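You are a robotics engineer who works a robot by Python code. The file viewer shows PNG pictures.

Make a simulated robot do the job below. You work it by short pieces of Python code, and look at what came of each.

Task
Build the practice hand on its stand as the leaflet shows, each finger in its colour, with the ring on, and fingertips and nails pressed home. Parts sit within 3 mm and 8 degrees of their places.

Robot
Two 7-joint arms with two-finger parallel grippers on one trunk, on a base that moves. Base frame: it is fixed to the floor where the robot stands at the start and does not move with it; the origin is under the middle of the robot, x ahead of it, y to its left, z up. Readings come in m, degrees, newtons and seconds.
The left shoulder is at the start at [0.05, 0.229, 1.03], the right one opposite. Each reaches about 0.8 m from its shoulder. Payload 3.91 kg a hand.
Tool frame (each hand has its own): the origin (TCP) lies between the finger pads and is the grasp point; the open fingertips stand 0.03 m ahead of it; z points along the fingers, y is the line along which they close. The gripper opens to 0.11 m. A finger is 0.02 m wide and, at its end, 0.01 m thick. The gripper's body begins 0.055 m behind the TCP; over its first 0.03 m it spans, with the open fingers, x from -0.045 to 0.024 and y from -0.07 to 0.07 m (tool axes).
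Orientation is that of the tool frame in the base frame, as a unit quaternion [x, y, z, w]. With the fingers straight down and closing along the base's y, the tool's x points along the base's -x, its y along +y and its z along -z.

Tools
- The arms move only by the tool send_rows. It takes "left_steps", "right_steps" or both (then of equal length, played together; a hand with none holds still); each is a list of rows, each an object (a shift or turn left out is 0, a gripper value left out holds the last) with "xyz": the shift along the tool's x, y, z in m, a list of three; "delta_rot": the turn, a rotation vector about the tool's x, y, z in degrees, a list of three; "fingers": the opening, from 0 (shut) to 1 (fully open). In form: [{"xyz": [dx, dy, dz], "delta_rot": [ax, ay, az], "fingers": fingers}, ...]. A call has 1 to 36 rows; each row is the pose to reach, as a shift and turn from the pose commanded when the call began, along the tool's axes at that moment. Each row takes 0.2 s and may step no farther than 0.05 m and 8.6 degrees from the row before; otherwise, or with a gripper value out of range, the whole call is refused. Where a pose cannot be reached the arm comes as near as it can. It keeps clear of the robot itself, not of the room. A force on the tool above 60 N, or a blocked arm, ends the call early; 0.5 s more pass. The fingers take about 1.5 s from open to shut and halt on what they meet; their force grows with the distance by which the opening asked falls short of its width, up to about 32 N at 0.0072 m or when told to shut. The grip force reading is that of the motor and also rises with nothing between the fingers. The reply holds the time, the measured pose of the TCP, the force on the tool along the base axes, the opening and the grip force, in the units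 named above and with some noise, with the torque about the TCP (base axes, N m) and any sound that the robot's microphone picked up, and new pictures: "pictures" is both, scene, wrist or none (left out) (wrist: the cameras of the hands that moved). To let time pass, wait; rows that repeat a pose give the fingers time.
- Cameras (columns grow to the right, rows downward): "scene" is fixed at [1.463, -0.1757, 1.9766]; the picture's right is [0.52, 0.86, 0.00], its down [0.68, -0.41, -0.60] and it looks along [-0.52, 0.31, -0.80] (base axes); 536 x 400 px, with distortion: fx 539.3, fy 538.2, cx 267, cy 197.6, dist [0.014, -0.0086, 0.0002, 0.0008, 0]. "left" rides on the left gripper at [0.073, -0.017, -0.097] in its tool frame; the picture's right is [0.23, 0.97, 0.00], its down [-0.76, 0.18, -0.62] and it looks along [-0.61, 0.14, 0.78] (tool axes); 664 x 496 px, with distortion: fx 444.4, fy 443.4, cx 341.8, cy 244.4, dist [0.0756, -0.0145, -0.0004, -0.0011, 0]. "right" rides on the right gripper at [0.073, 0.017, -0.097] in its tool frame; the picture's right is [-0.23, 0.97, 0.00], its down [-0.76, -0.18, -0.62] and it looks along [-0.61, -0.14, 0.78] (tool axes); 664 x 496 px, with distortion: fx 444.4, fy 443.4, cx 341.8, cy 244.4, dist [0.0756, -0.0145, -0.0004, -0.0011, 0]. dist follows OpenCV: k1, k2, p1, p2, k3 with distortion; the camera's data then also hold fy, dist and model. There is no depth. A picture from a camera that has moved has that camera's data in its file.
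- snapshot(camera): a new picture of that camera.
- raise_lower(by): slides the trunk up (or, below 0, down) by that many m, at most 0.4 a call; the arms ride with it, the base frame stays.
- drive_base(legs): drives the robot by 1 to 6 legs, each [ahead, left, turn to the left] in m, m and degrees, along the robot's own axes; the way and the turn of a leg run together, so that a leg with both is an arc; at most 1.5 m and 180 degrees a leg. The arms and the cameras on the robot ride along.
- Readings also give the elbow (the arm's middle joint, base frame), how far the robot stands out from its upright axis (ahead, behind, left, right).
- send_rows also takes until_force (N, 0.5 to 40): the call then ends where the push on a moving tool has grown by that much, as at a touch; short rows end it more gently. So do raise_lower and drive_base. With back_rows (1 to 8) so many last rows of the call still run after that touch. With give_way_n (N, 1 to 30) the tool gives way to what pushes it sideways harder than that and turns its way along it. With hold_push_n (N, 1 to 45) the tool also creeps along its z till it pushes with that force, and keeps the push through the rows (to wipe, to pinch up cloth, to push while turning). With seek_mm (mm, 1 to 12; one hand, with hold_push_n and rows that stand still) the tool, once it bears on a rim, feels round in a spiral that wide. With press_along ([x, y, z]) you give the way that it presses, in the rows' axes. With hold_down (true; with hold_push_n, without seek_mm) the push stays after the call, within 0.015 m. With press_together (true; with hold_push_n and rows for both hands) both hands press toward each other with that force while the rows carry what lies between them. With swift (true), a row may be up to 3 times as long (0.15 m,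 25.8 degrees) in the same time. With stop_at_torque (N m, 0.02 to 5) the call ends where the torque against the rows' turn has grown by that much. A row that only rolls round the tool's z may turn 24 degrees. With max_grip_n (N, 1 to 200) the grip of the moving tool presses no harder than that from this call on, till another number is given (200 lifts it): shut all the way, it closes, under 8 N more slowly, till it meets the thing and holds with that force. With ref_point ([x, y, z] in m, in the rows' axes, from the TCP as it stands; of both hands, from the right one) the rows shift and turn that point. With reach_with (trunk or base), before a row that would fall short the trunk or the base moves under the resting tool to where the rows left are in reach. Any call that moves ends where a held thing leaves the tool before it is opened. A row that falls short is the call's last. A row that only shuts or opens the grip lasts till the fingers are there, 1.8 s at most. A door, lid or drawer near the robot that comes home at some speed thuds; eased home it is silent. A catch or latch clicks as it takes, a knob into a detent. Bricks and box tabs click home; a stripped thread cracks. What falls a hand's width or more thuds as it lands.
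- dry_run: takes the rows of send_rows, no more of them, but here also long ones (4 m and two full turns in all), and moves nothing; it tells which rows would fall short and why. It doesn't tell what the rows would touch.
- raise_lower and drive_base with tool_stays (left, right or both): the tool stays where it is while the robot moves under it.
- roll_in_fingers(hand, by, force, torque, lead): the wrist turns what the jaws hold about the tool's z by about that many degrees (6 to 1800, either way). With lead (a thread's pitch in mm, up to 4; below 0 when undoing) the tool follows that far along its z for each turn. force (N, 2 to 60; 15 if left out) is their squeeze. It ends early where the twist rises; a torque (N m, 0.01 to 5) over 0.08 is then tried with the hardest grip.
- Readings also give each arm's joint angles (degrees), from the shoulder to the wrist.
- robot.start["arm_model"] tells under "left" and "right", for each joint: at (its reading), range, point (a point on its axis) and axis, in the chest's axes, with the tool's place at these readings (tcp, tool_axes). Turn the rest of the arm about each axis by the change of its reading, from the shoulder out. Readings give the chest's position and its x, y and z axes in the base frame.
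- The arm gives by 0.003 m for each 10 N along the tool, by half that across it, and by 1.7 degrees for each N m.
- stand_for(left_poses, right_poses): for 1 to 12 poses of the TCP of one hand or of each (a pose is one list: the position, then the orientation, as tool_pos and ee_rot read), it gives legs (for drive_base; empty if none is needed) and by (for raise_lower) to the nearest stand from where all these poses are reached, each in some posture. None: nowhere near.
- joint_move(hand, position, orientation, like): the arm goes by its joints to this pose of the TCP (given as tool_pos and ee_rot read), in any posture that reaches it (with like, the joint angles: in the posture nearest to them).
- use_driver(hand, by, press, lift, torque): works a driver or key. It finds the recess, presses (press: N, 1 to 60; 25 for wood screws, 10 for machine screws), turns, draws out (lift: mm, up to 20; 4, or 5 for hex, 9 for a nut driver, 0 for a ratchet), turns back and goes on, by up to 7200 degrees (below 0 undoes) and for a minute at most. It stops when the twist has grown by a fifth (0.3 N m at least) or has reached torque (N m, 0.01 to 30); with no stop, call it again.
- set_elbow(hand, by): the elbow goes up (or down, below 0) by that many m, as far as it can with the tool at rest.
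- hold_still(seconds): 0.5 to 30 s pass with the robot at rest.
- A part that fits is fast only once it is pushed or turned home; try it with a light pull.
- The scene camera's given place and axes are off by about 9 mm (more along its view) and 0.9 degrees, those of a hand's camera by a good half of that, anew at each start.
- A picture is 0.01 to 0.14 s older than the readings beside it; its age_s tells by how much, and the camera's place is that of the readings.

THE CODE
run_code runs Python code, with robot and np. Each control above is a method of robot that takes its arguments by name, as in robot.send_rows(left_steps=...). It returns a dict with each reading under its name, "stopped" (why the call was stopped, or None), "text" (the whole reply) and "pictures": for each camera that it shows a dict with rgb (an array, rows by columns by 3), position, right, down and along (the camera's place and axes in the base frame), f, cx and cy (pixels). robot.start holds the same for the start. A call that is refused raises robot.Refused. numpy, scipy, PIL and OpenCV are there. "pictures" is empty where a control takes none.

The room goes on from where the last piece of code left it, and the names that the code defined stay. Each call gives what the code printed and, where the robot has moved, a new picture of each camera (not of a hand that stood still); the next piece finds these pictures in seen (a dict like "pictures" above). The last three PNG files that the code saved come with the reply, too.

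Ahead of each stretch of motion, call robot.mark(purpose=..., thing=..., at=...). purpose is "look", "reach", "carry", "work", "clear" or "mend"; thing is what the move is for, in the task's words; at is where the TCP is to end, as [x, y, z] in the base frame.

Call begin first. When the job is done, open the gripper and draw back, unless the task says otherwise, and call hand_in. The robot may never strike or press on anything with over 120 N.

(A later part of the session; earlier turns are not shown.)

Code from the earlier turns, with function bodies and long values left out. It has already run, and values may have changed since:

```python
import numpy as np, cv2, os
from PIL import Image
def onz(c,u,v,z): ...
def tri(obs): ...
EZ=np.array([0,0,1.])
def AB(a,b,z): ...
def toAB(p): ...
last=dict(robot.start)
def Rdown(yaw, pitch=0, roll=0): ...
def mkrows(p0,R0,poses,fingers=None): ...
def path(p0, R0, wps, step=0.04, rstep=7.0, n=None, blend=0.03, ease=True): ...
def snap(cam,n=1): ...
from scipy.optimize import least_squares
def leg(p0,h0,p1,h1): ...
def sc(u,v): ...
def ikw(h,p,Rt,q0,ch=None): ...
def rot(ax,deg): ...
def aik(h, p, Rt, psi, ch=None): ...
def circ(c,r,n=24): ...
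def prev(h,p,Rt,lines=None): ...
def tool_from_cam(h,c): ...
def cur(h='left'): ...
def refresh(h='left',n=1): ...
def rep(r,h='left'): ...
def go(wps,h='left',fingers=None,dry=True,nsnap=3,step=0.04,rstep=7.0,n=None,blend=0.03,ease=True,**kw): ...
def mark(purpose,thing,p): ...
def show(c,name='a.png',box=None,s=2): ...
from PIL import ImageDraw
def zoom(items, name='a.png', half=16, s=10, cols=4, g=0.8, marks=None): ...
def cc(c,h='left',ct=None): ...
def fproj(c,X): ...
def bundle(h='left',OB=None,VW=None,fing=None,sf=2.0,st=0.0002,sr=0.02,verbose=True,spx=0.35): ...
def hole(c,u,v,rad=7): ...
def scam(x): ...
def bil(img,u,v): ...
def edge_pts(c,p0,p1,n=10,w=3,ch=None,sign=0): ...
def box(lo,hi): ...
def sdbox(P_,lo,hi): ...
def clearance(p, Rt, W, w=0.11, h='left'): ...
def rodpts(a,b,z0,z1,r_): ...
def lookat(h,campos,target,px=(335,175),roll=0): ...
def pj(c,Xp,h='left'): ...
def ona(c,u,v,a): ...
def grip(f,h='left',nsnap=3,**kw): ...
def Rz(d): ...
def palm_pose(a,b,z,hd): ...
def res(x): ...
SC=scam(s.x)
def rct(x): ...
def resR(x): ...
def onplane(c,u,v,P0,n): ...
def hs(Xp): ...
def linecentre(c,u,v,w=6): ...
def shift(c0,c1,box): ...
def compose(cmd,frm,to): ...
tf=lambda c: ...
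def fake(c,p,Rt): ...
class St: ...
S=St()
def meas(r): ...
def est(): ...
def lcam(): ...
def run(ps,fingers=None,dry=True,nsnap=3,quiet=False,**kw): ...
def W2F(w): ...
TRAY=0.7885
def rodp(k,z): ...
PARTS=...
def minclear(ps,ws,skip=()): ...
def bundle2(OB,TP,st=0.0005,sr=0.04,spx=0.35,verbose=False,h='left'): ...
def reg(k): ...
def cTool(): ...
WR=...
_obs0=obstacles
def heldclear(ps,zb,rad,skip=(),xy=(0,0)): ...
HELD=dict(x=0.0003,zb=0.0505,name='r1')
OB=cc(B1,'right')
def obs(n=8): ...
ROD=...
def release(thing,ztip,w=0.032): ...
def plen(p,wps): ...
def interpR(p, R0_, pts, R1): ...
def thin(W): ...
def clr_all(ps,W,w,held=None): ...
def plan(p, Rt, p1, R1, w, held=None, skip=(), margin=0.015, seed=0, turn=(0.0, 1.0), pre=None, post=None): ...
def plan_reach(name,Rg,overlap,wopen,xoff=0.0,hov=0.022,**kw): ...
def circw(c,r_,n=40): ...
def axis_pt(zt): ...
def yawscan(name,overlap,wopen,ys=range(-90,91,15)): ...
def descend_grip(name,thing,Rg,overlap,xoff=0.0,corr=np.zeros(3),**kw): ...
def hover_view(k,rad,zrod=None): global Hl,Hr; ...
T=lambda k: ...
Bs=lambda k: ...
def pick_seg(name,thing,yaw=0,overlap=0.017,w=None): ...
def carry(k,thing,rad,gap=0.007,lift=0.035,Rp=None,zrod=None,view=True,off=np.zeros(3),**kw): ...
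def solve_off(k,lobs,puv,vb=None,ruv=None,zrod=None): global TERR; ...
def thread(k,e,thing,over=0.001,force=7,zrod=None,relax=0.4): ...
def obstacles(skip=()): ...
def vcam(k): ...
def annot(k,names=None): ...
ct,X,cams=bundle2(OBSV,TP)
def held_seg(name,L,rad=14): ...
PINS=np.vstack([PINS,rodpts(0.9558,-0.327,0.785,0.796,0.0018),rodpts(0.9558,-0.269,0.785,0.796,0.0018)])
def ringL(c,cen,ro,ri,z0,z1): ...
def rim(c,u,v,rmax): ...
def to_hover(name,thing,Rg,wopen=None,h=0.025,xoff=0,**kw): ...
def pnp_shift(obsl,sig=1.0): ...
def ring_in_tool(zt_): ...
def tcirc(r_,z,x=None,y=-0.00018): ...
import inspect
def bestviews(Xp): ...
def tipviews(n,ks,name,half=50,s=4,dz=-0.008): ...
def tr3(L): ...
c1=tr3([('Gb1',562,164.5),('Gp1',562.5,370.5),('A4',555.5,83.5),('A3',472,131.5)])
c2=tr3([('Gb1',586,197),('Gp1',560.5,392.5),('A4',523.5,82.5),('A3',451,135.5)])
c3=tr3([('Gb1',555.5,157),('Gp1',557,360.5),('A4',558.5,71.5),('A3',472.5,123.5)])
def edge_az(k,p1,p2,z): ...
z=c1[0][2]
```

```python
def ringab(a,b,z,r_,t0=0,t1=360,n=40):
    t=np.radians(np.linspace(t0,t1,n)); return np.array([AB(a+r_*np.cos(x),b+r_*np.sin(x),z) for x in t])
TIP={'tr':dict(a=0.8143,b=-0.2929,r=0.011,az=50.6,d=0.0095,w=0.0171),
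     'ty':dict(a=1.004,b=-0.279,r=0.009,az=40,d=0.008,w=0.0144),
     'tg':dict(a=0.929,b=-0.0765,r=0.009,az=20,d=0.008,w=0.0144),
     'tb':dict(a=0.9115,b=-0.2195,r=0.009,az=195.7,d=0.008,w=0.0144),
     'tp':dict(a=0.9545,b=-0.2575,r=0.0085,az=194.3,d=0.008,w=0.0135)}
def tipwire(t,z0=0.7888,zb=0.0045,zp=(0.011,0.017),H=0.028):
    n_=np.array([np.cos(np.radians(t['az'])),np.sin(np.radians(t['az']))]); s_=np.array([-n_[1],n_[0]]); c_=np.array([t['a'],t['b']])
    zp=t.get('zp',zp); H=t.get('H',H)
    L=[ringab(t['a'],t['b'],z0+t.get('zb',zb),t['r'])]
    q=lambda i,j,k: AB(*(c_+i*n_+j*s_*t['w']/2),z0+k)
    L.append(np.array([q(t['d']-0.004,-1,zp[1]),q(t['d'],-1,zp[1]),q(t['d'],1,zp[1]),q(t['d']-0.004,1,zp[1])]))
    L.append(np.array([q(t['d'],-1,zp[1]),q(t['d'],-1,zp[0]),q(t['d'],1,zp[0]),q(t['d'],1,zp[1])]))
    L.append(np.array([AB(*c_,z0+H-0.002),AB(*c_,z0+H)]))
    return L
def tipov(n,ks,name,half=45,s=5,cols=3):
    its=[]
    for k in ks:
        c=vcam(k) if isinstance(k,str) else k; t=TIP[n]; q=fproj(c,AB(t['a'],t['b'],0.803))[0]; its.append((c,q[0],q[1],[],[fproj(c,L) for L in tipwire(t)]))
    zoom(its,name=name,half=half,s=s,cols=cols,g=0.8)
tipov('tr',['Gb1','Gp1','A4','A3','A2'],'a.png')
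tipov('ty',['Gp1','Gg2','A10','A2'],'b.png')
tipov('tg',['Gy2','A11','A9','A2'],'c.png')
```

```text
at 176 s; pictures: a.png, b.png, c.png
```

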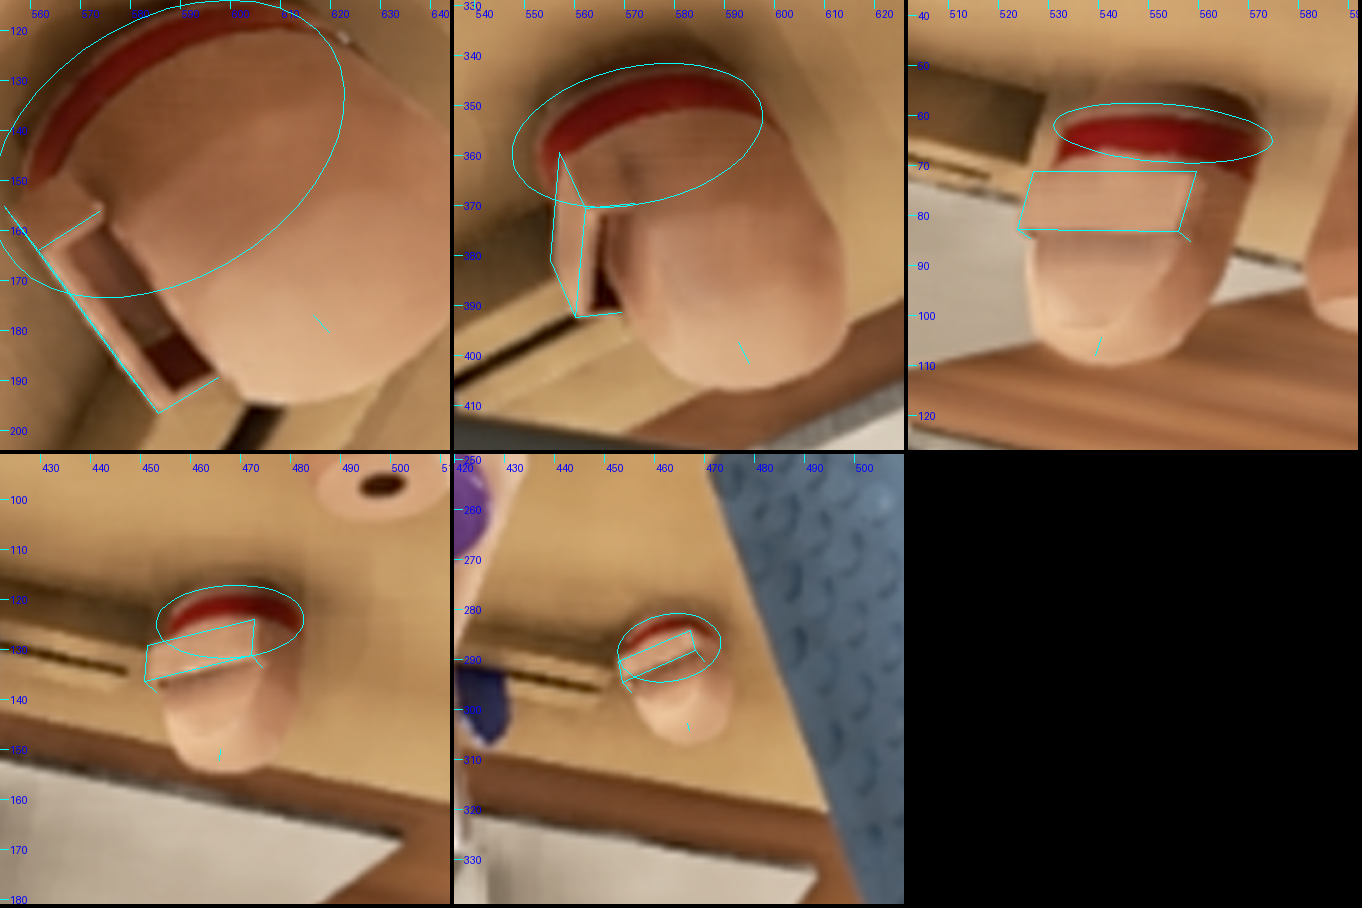

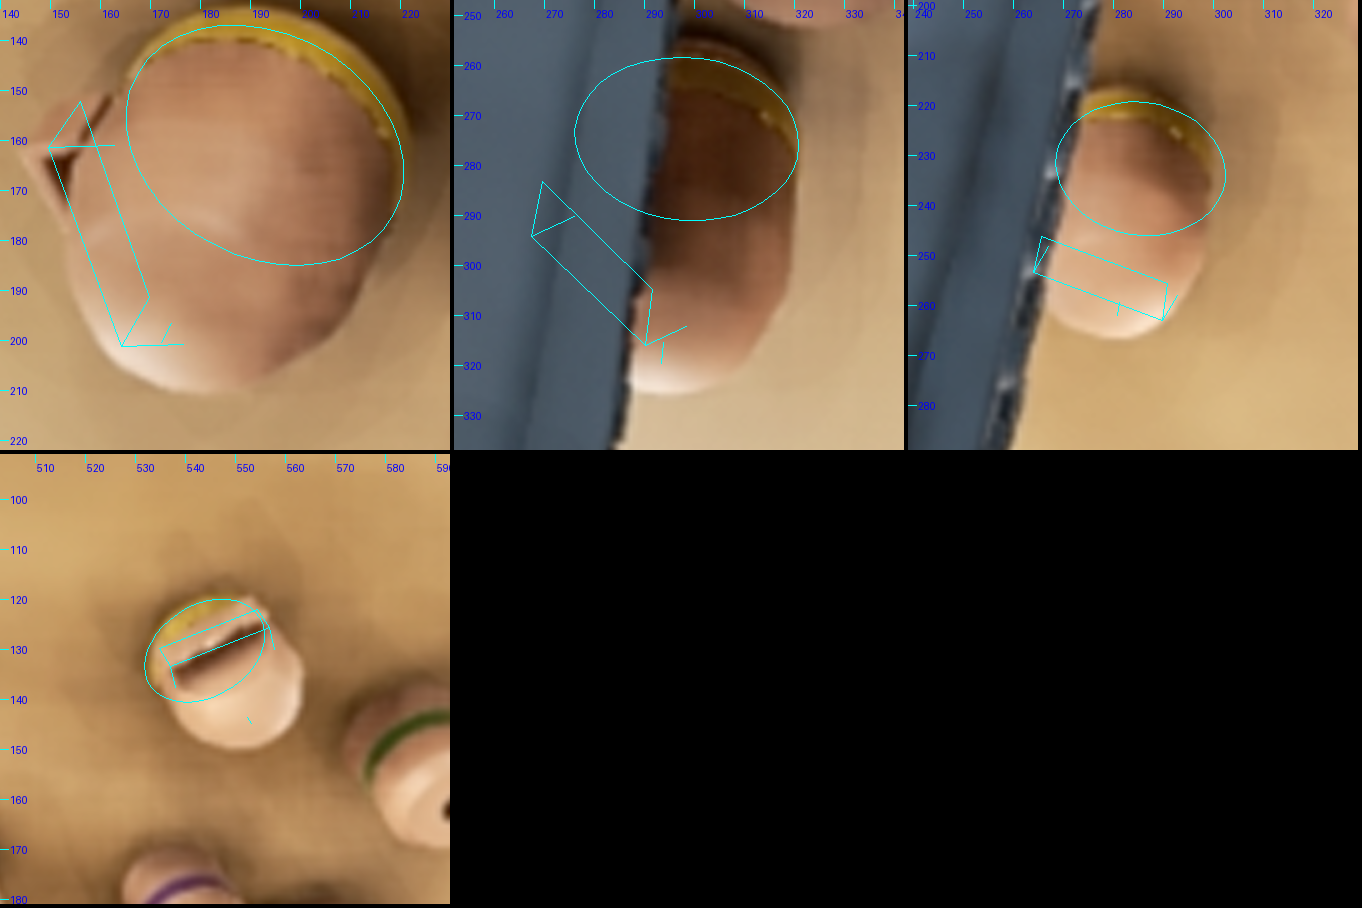

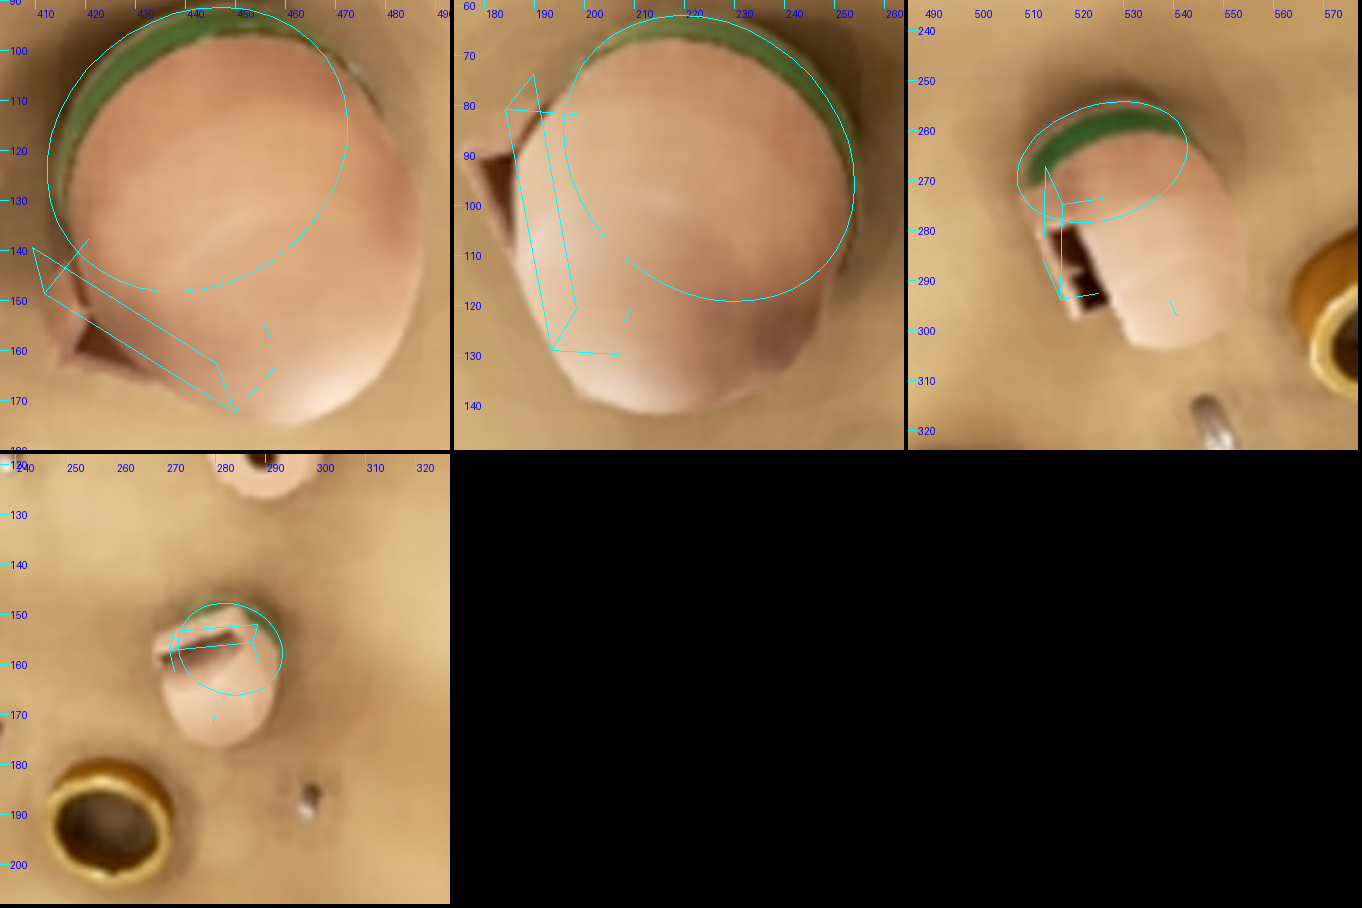

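```python
def bandscore(rgb,n):
    f=rgb.astype(np.float32)+4; s=f.sum(2); r_,g_,b_=f[...,0]/s,f[...,1]/s,f[...,2]/s
    return {'tr':r_-g_,'ty':g_-b_,'tg':g_-r_,'tb':b_-r_,'tp':b_-g_}[n]
def bandpts(n,c,t,t0=None,t1=None,z0=0.7888,wz=0.003,half=65,step=10):
    v=toAB(c['position']-AB(t['a'],t['b'],z0)); az=np.degrees(np.arctan2(v[1],v[0])); g=bandscore(c['rgb'],n); out=[]
    for th in np.arange(az-half if t0 is None else az+t0,(az+half if t1 is None else az+t1)+1,step):
        if abs((th-t['az']+180)%360-180)<55 and v[2]/np.linalg.norm(v)>0.45: continue
        zs=np.linspace(-wz,wz,61)+t.get('zb',0.006); q=fproj(c,np.array([AB(t['a']+t['r']*np.cos(np.radians(th)),t['b']+t['r']*np.sin(np.radians(th)),z0+z_) for z_ in zs]))
        d=q[-1]-q[0]; L=np.linalg.norm(d)
        if L<9: q=q[30]+np.outer(np.linspace(-4.5,4.5,61),d/L)
        pr=bil(g,q[:,0],q[:,1]); gr=np.clip(-np.convolve(np.gradient(pr),np.ones(5)/5,'same'),0,None); k=gr.argmax()
        if 3<k<57 and pr[:k].max()-pr[k:].min()>0.05:
            m=(gr>0.5*gr[k])&(np.abs(np.arange(61)-k)<14); out.append((q[m]*gr[m,None]).sum(0)/gr[m].sum())
    return np.array(out).reshape(-1,2)
def corner(t,j,top=1,z0=0.7888):
    n_=np.array([np.cos(np.radians(t['az'])),np.sin(np.radians(t['az']))]); s_=np.array([-n_[1],n_[0]])
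    return AB(*(np.array([t['a'],t['b']])+t['d']*n_+j*s_*t['w']/2),z0+t['zp'][top])
def fittip(n,bands,corners,prior={},its=3):
    t=TIP[n]; t.setdefault('zb',0.007); t.setdefault('zp',(0.011,0.017)); gc=lambda k: vcam(k) if isinstance(k,str) else k
    ks=['a','b','r','az','d','w','zb','zt']; sc=np.array([1e-3,1e-3,1e-3,1,1e-3,1e-3,1e-3,1e-3])
    for it in range(its):
        B=[(gc(k),bandpts(n,gc(k),t,*rg)) for k,rg in bands]; x0=np.array([t[k] if k!='zt' else t['zp'][1] for k in ks])/sc
        def mk(x):
            u=dict(t); u.update({k:float(v) for k,v in zip(ks,x*sc)}); u['zp']=(u['zt']-0.006,u['zt']); return u
        def f(x):
            u=mk(x); out=[]
            for c,pts in B:
                if not len(pts): continue
                Q=np.array([toAB(onz(c,*q,0.7888+u['zb'])) for q in pts]); dist=np.linalg.norm(c['position']-AB(u['a'],u['b'],0.795))
                out.append((np.hypot(Q[:,0]-u['a'],Q[:,1]-u['b'])-u['r'])/(0.0006*dist/0.15))
            for k,j,uv in corners: out.append((fproj(gc(k),corner(u,j))[0]-uv)/0.9)
            out.append([(u[k]-v[0])/v[1] for k,v in prior.items()]); return np.concatenate(out)
        s=least_squares(f,x0,loss='soft_l1'); t.update(mk(s.x))
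    print(n,{k:round(t[k]*(1000 if k not in('a','b','az') else 1),4 if k in'ab' else 1) for k in ks},'rms %.2f'%np.sqrt((s.fun**2).mean()),[len(b[1]) for b in B])
TIP['tr'].update(r=0.0102,zb=0.0075)
fittip('tr',[('Gb1',()),('Gp1',()),('A4',()),('A3',())],[('Gb1',-1,(562,164.5)),('Gp1',-1,(562.5,370.5)),('A4',-1,(555.5,83.5)),('A3',-1,(472,131.5)),('Gb1',1,(586,197)),('Gp1',1,(560.5,392.5)),('A4',1,(523.5,82.5)),('A3',1,(451,135.5))])
tipov('tr',['Gb1','Gp1','A4','A3','A2'],'a.png')
zoom([(vcam('A2'),545,130,[]),(vcam('Gp1'),152,165,[]),(vcam('A9'),520,285,[]),(vcam('A2'),277,156,[]),(vcam('A11'),183,95,[]),(vcam('Gy2'),422,156,[])],name='b.png',half=20,s=11,cols=3,g=0.8)
```

```text
tr {'a': 0.8132, 'b': -0.2936, 'r': 10.3, 'az': 50.3, 'd': 10.7, 'w': 17.0, 'zb': 8.7, 'zt': 16.8} rms 0.35 [10, 9, 14, 4]
at 176 s; pictures: a.png, b.png
```

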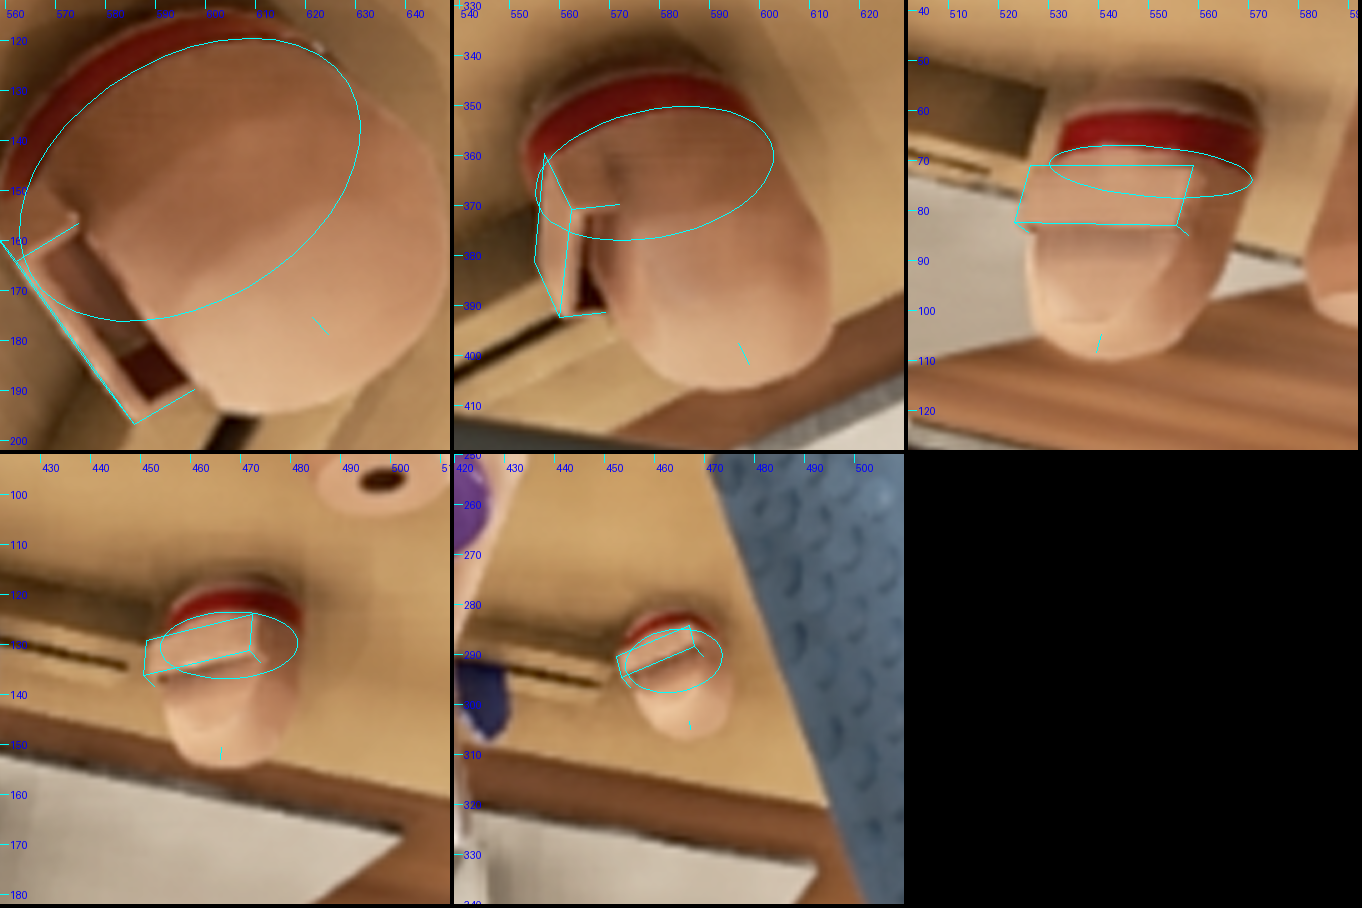

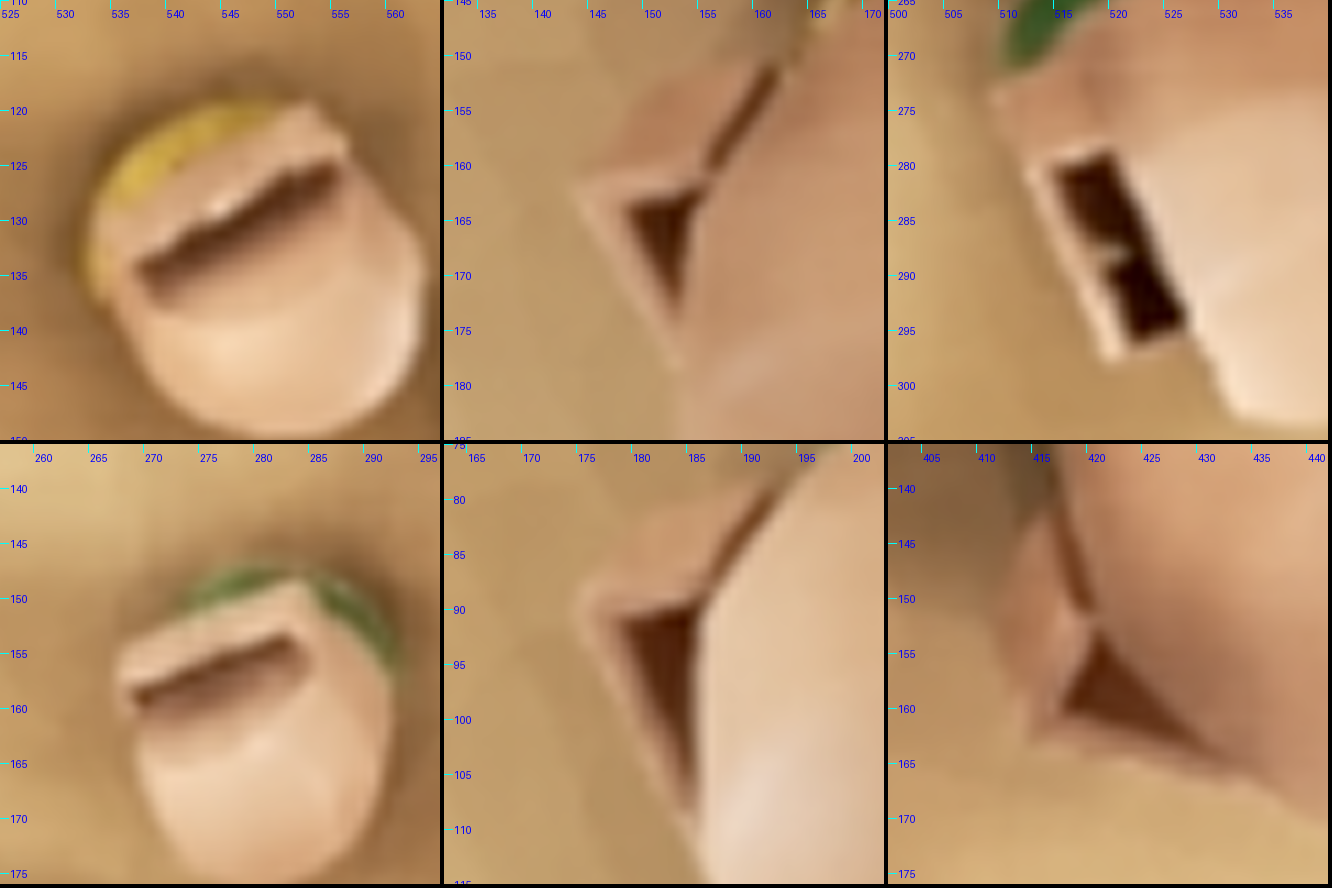

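```python
for n in('ty','tg','tb','tp'): TIP[n].update(zb=0.008,zp=(0.0105,0.0165),r=0.0088,d=0.0093)
TIP['ty'].update(az=47,a=1.004,b=-0.2797); TIP['tg'].update(az=38); TIP['tp'].update(r=0.008,d=0.0087)
fittip('ty',[('Gp1',()),('Gg2',(5,60)),('A10',(-15,60))],[('A2',-1,(556.3,122)),('A2',1,(535,132.3)),('Gp1',-1,(143.3,161.3))],prior=dict(zt=(0.0165,0.001)))
fittip('tg',[('Gy2',(-60,30)),('A11',()),('A9',())],[('A9',-1,(512,279)),('A9',1,(519.8,298.3)),('A2',-1,(284,151.3)),('A2',1,(266.5,157.5)),('A11',-1,(174.3,88.3)),('Gy2',-1,(414,163))])
fittip('tb',[('Gp2',()),('A10',()),('A3',()),('Gp1',(-50,50))],[('Gp2',1,(511.3,341.5)),('Gp2',-1,(537.5,353.8)),('A10',1,(494.5,259.5)),('A10',-1,(507.5,275)),('Gb1',1,(310,278.5)),('Gb1',-1,(315,303))])
fittip('tp',[('Gb1',()),('A2',())],[('Gb1',1,(190.3,187.7)),('Gb1',-1,(203.5,220.5)),('Gp1',1,(307,282))],prior=dict(zb=(0.008,0.0008)))
def tipov2(L,name,half=45,s=5,cols=3):
    its=[]
    for n,k in L:
        c=vcam(k) if isinstance(k,str) else k; t=TIP[n]; q=fproj(c,AB(t['a'],t['b'],0.803))[0]; its.append((c,q[0],q[1],[],[fproj(c,L_) for L_ in tipwire(t)]))
    zoom(its,name=name,half=half,s=s,cols=cols,g=0.8)
tipov2([('ty','Gp1'),('ty','A2'),('tg','Gy2'),('tg','A11'),('tg','A9'),('tg','A2')],'a.png')
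tipov2([('tb','Gp2'),('tb','A10'),('tb','A3'),('tp','Gb1'),('tp','Gp1'),('tp','A2')],'b.png')
```

```text
ty {'a': 1.0042, 'b': -0.2804, 'r': 8.8, 'az': 48.9, 'd': 10.2, 'w': 14.8, 'zb': 8.9, 'zt': 15.9} rms 0.61 [14, 2, 7]
tg {'a': 0.9285, 'b': -0.0761, 'r': 9.6, 'az': 36.1, 'd': 9.8, 'w': 16.2, 'zb': 9.0, 'zt': 16.9} rms 0.64 [10, 12, 10]
tb {'a': 0.9111, 'b': -0.2197, 'r': 9.5, 'az': 195.9, 'd': 9.0, 'w': 14.3, 'zb': 9.2, 'zt': 16.7} rms 0.83 [7, 9, 13, 11]
tp {'a': 0.9536, 'b': -0.2572, 'r': 8.3, 'az': 194.7, 'd': 8.0, 'w': 13.7, 'zb': 8.0, 'zt': 15.9} rms 0.25 [5, 12]
at 176 s; pictures: a.png, b.png
```

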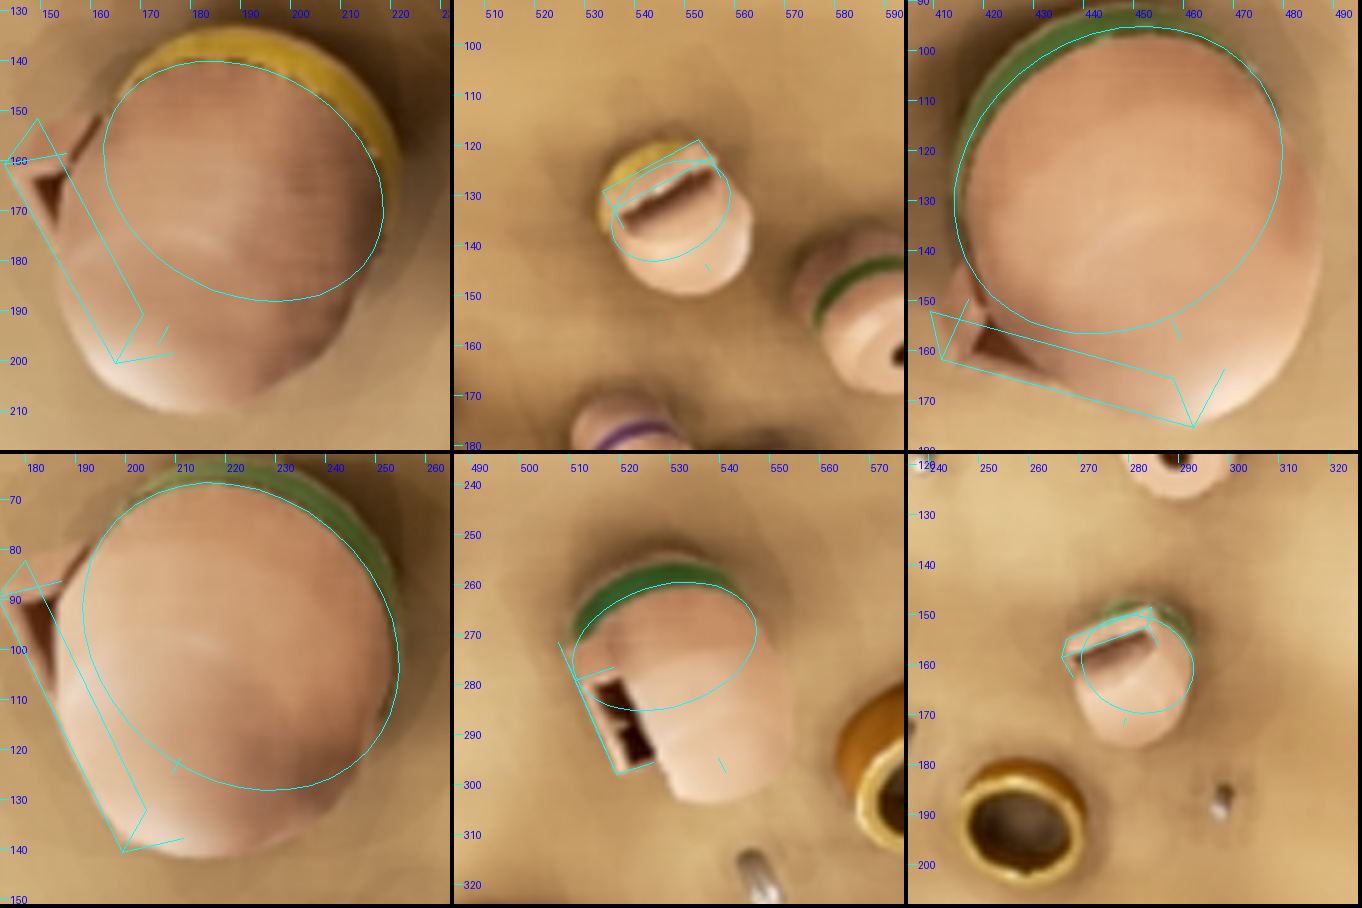

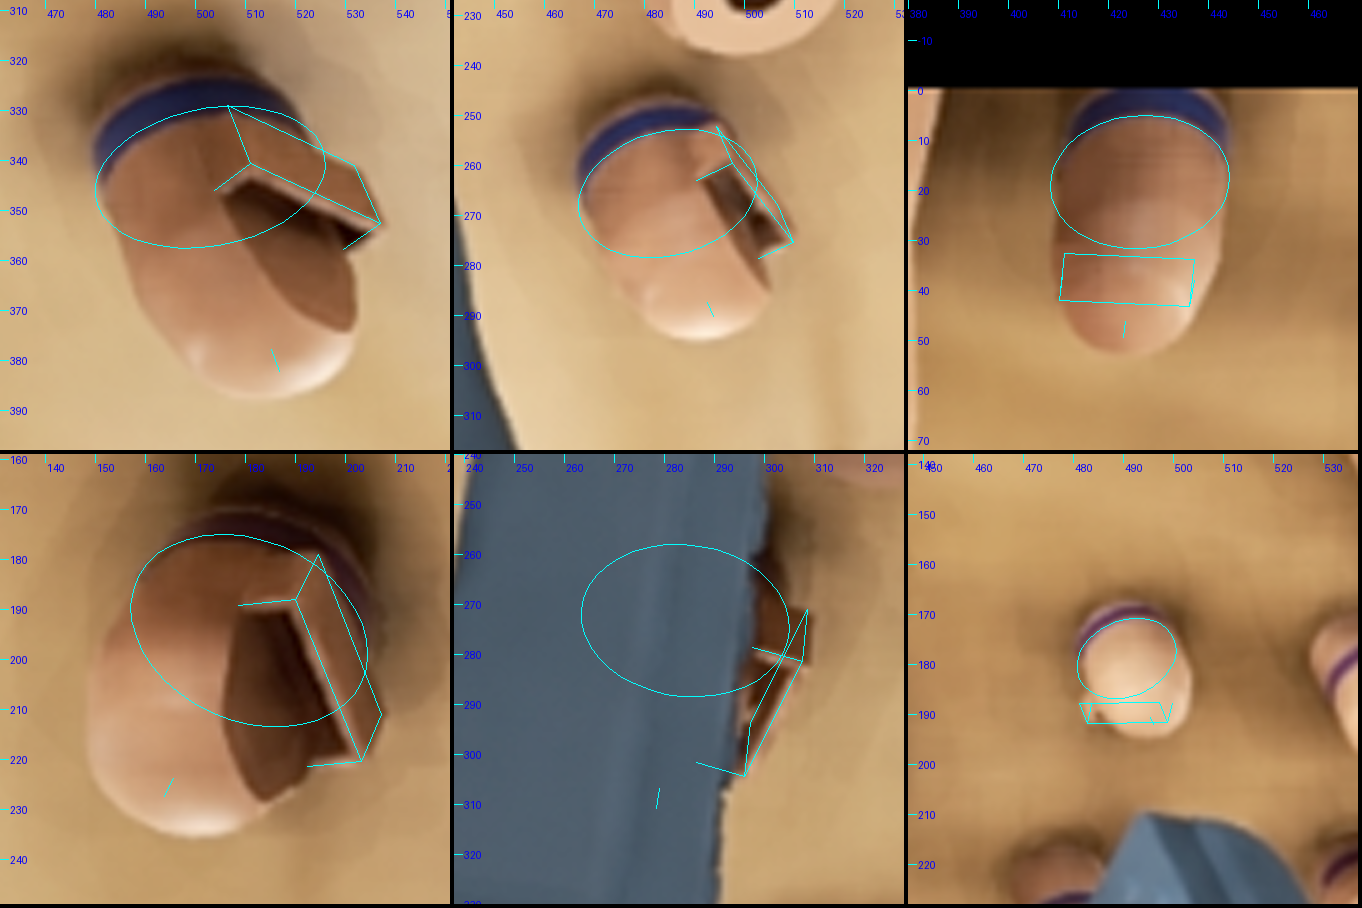

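```python
def ov(c,Ls):
    im=Image.fromarray(c['rgb']); d=ImageDraw.Draw(im)
    for L_ in Ls: d.line([tuple(q) for q in fproj(c,np.array(L_))],fill=(0,255,255))
    return np.array(im)
LF=[[AB(0.735-0.072*t,b_,0.783+0.2*t) for t in np.linspace(0,1.3,20)] for b_ in(-0.367,0.053)]+[[AB(0.703,b_,1.047) for b_ in np.linspace(-0.367,0.053,20)]]
Image.fromarray(np.hstack([ov(vcam('A2'),LF),ov(vcam('A3'),LF)])).save('a.png')
sc_=dict(SC); sc_['rgb']=snap('scene',3)['rgb']; Image.fromarray(ov(sc_,LF)).resize((1072,800),Image.BICUBIC).save('b.png')
Image.fromarray(ov(vcam('L0'),LF)).save('c.png')
```

```text
at 176 s; pictures: a.png, b.png, c.png
```

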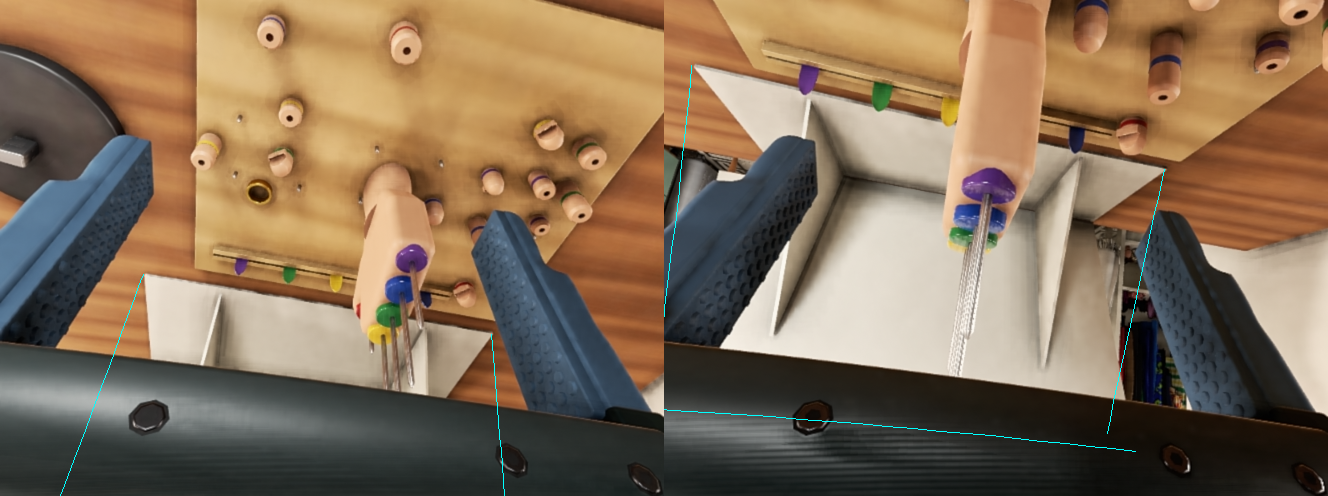

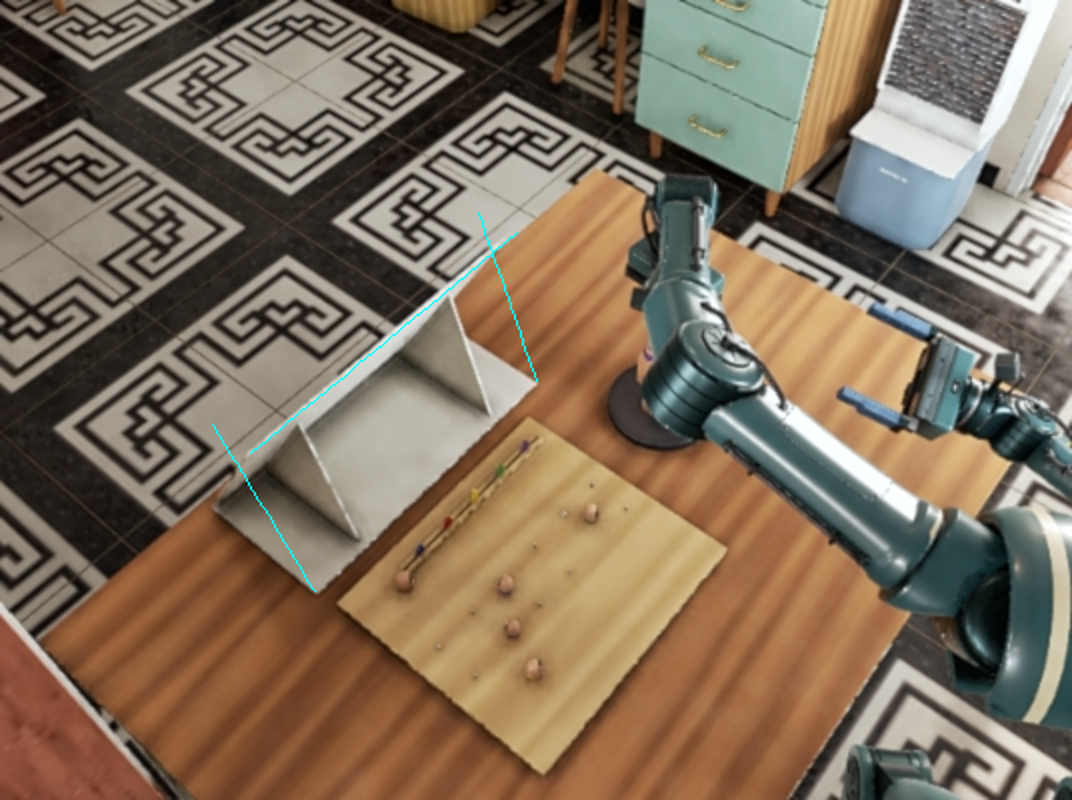

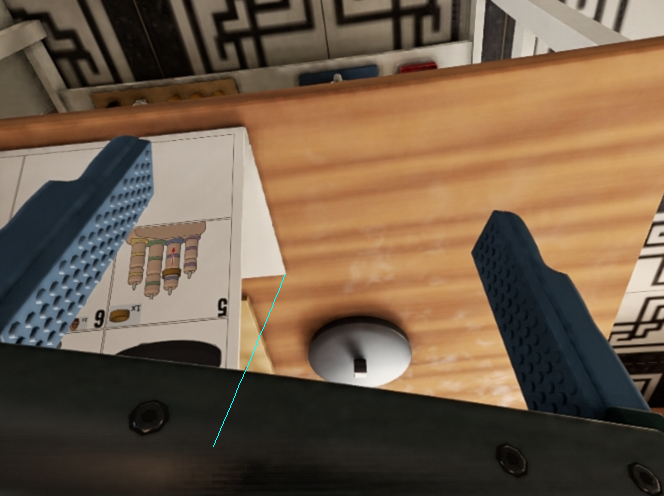

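```python
NAIL={'np':[0.8002,-0.0528,0.820],'ng':[0.8003,-0.1029,0.820],'ny':[0.8004,-0.153,0.820],'nr':[0.8004,-0.2031,0.820],'nb':[0.8004,-0.2532,0.820]}
def obstacles(skip=()):
    W=[_obs0(skip),WR,PINS]
    for n,(a_,b_,z_) in NAIL.items():
        if n not in skip: W+= [rodpts(a_,b_+o_,0.795,z_-0.002-abs(o_),0.002) for o_ in(-0.005,0,0.005)]
    if 'rack' not in skip: W.append(np.array([np.r_[AB(0.8003+o_,b_,0.795),0.003] for b_ in np.arange(-0.278,-0.027,0.005) for o_ in(-0.004,0.004)]))
    return np.vstack(W)
for n,t in TIP.items(): PARTS[n]=np.array([t['a'],t['b'],0.8172])
print(WR, len(PINS))
def tipgrip(n,flip=False,zf=0.7975):
    t=TIP[n]; Rg=Rdown(t['az']+19.5+(-90 if flip else 90)); n_=AB(np.cos(np.radians(t['az'])),np.sin(np.radians(t['az'])),0)
    return AB(t['a'],t['b'],zf+0.03)+n_*(t['d']-t['r'])/2,Rg
tgt,Rg=tipgrip('tr'); p,Rt=est(); up=p.copy(); up[2]=ROD['b'][2]+0.008+0.03
top=tgt+0.04*EZ
wps=[(up,Rt)]+plan(up,Rt,top+0.012*EZ,Rg,0.032,margin=0.028,turn=(0.1,0.9))+[(top-0.006*EZ,Rg)]
ps=[(p,Rt)]+path(p,Rt,wps,step=0.04,blend=0.02)+[(top-0.012*EZ,Rg)]
print(len(ps),(clr_all(ps,obstacles(),0.032)*1000).round(0))
print(robot.dry_run(left_steps=mkrows(S.p,S.R,ps+[(tgt,Rg)]))['text'])
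print([toAB(q[0]).round(3).tolist() for q in ps])
print((clr_all([(tgt,Rg)],obstacles(('tr',)),0.032)*1000).round(0))
```

```text
[[1.0515 0.5672 0.9446 0.012 ]
 [1.0443 0.5614 0.9474 0.012 ]
 [1.0371 0.5557 0.9502 0.012 ]
 [1.0299 0.5499 0.953  0.012 ]
 [1.0227 0.5442 0.9558 0.012 ]
 [1.0155 0.5384 0.9586 0.012 ]
 [1.0083 0.5327 0.9614 0.012 ]
 [1.0011 0.5269 0.9641 0.012 ]
 [0.994  0.5211 0.9669 0.012 ]
 [0.985  0.6634 0.9718 0.012 ]
 [0.9778 0.6576 0.9746 0.012 ]
 [0.9707 0.6518 0.9774 0.012 ]
 [0.9635 0.6461 0.9802 0.012 ]
 [0.9563 0.6403 0.983  0.012 ]
 [0.9491 0.6346 0.9858 0.012 ]
 [0.9419 0.6288 0.9886 0.012 ]
 [0.9347 0.6231 0.9914 0.012 ]
 [0.9275 0.6173 0.9942 0.012 ]
 [1.0488 0.5804 0.9135 0.02  ]
 [1.0367 0.5981 0.9185 0.02  ]
 [1.0245 0.6157 0.9234 0.02  ]
 [1.0123 0.6333 0.9284 0.02  ]
 [1.0001 0.651  0.9334 0.02  ]
 [0.988  0.6686 0.9384 0.02  ]
 [1.0636 0.5801 0.9506 0.02  ]
 [1.0514 0.5977 0.9556 0.02  ]
 [1.0392 0.6154 0.9606 0.02  ]
 [1.027  0.633  0.9656 0.02  ]
 [1.0149 0.6506 0.9706 0.02  ]
 [1.0027 0.6682 0.9756 0.02  ]
 [1.0757 0.6581 1.0219 0.025 ]] 60
plan length 0.451 (straight 0.449) violation 0.0 mm, ends 17 32
17 [ 5.  5.  8. 20. 31. 52. 81. 77. 68. 61. 54. 47. 40. 37. 29. 16. 11.]
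every row is in reach
[[0.889, 0.117, 0.972], [0.889, 0.117, 0.991], [0.889, 0.117, 1.031], [0.887, 0.094, 1.045], [0.882, 0.058, 1.032], [0.875, 0.022, 1.017], [0.868, -0.013, 1.002], [0.862, -0.048, 0.986], [0.855, -0.084, 0.971], [0.849, -0.119, 0.956], [0.842, -0.155, 0.94], [0.835, -0.19, 0.925], [0.827, -0.225, 0.909], [0.82, -0.26, 0.894], [0.814, -0.293, 0.877], [0.813, -0.293, 0.862], [0.813, -0.293, 0.856]]
[9.]
at 176 s; pictures: scene
```

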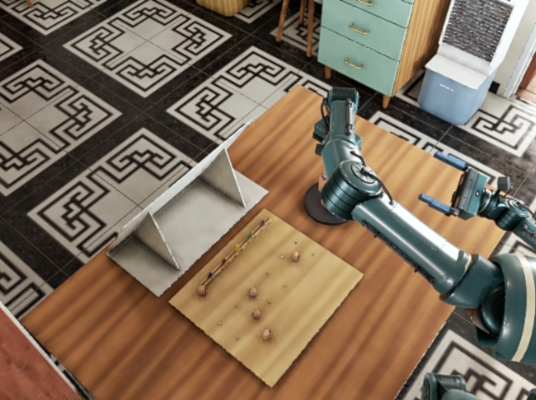

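```python
r=release('ring',ROD['b'][2]+0.008)
p,Rt=est(); wps=plan(p,Rt,top+0.012*EZ,Rg,0.032,margin=0.028,turn=(0.05,0.9))+[(top-0.002*EZ,Rg)]
ps=path(p,Rt,wps,step=0.04,blend=0.02)+[(top-0.006*EZ,Rg)]
print(len(ps),(clr_all(ps,obstacles(),0.032)*1000).round(0))
mark('reach','red fingertip',top-0.006*EZ); r=run(ps,nsnap=5)
reg('Htr'); G=lcam(); Hr=obs(6)
tipov2([('tr',G)],'a.png',half=60,s=7)
c=fproj(OB,rodp('b',0.942))[0]; zoom([(Hr,c[0],c[1],[])],name='b.png',half=45,s=9,g=1.2)
```

```text
t 177.2  | tcp [0.889  0.1169 1.0464] cam- [ 1.5 -0.   0. ] rd- [ 1.  -2.2 -0.6] dR [ 0.18  0.31 -0.36] F [-0.4 -1.2 -0.6] w 0.0317 g 0.1
plan length 0.454 (straight 0.449) violation 0.0 mm, ends 17 32
14 [19. 38. 57. 82. 79. 70. 61. 53. 47. 40. 36. 31. 19. 16.]
t 180.4  | tcp [ 0.8133 -0.2935  0.861 ] cam- [-0.2 -0.8 -2.4] rd- [-0.9 -2.4 -1.1] dR [ 0.12  0.27 -0.19] F [-0.6  0.1 -0.5] w 0.0317 g 0.1
   j [-22, 72, 43, 39, 64, -89, -40] el [ 1.114 -0.275  1.063] chz 1.1486 {}
at 180 s; pictures: scene, left, a.png, b.png
```

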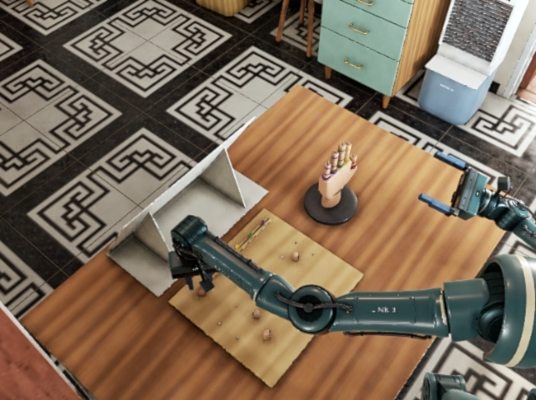

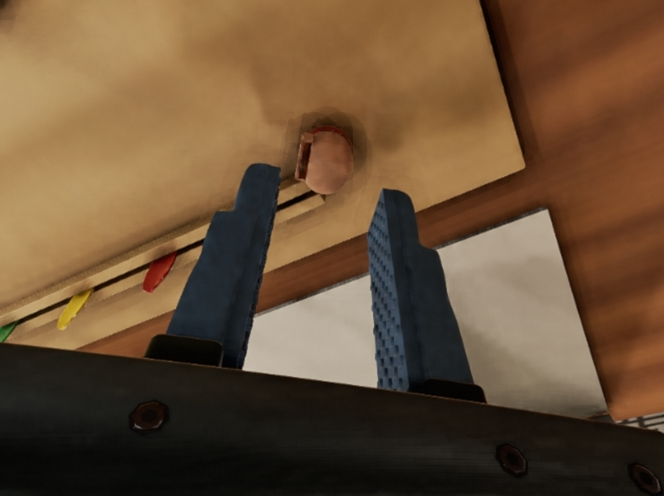

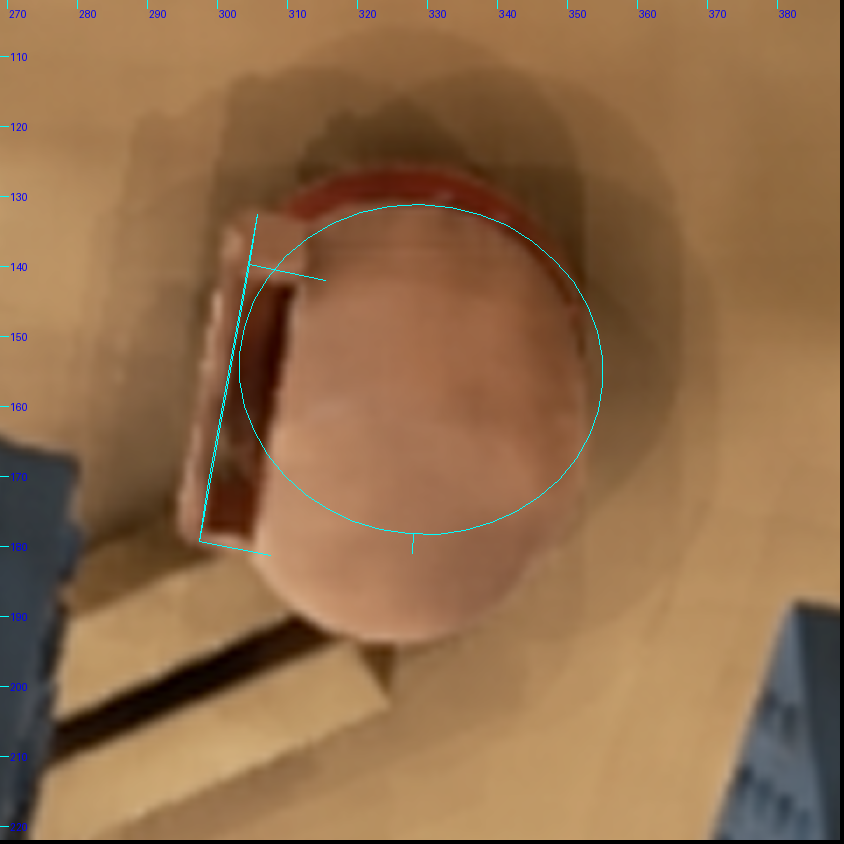

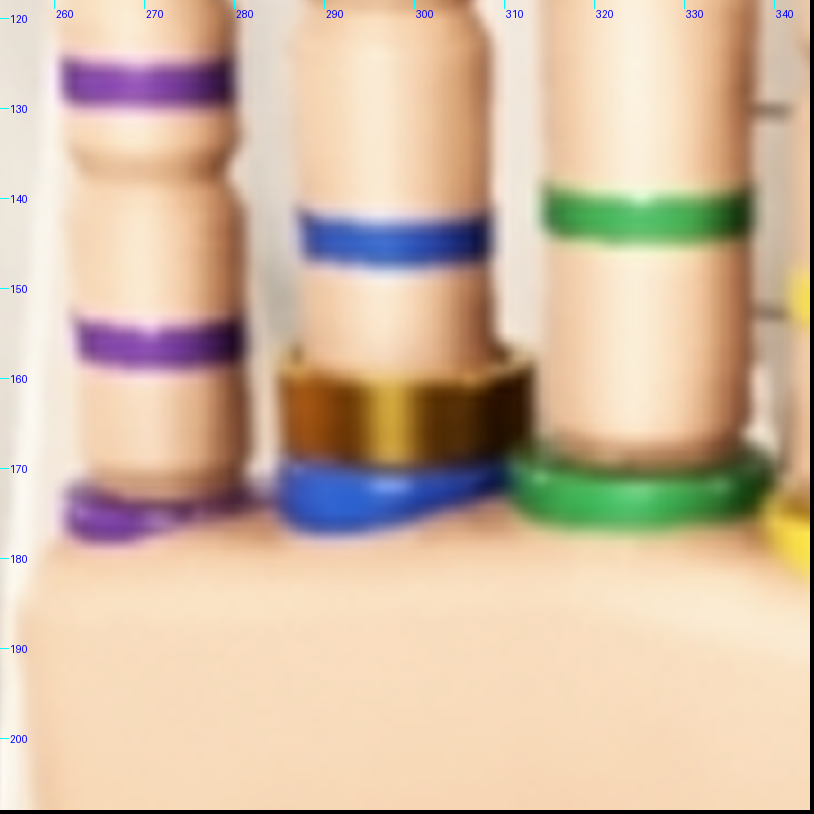

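```python
def tipshift(n,G,cs):
    t=TIP[n]; d=np.mean([onz(G,*uv,corner(t,j)[2])-corner(t,j) for j,uv in cs],0); print('shift ab mm',(toAB(d)*1000).round(2),'tool',(S.R.T@d*1000).round(2))
    if len(cs)==2:
        e_=toAB(onz(G,*cs[1][1],0.8055)-onz(G,*cs[0][1],0.8055)); print('az',(np.degrees(np.arctan2(e_[1],e_[0]))-90)%360,'vs',t['az'])
    return d
def grip_tip(n,thing,d,flip=False,zf=0.7975):
    tgt,Rg=tipgrip(n,flip,zf); tgt=tgt+d*[1,1,0]; h0=S.p[2]-tgt[2]
    ps=[(tgt+h_*EZ,Rg) for h_ in(h0*0.75,h0*0.35,h0*0.1,0)]
    print('clear',(clr_all(ps,obstacles((n,)),last['left_gripper_width'])*1000).round(0))
    mark('reach',thing,tgt); r=run(ps+[ps[-1]],fingers=[None]*len(ps)+[0],nsnap=5); reg('G'+n)
    G=lcam(); zoom([(G,330,215,[])],half=70,s=6,g=0.8); return G
d=tipshift('tr',G,[(-1,(301,139.5)),(1,(294.3,178.7))])
G=grip_tip('tr','red fingertip',d,zf=0.7982)
```

```text
shift ab mm [0.78 1.05 0.  ] tool [-0.07 -1.3   0.  ]
az 50.53350829866383 vs 50.27223267481559
clear [22. 16. 11. 10.]
t 182.3  | tcp [ 0.8141 -0.2924  0.828 ] cam- [ 1.3 -0.5 -0.4] rd- [-0.7 -1.6 -1.2] dR [ 0.04  0.21 -0.18] F [ 0.1 -0.1  0.8] w 0.0198 g 31.9
   j [-16, 70, 36, 36, 64, -85, -42] el [ 1.109 -0.267  1.054] chz 1.1485 {}
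at 182 s; pictures: scene, left, a.png
```

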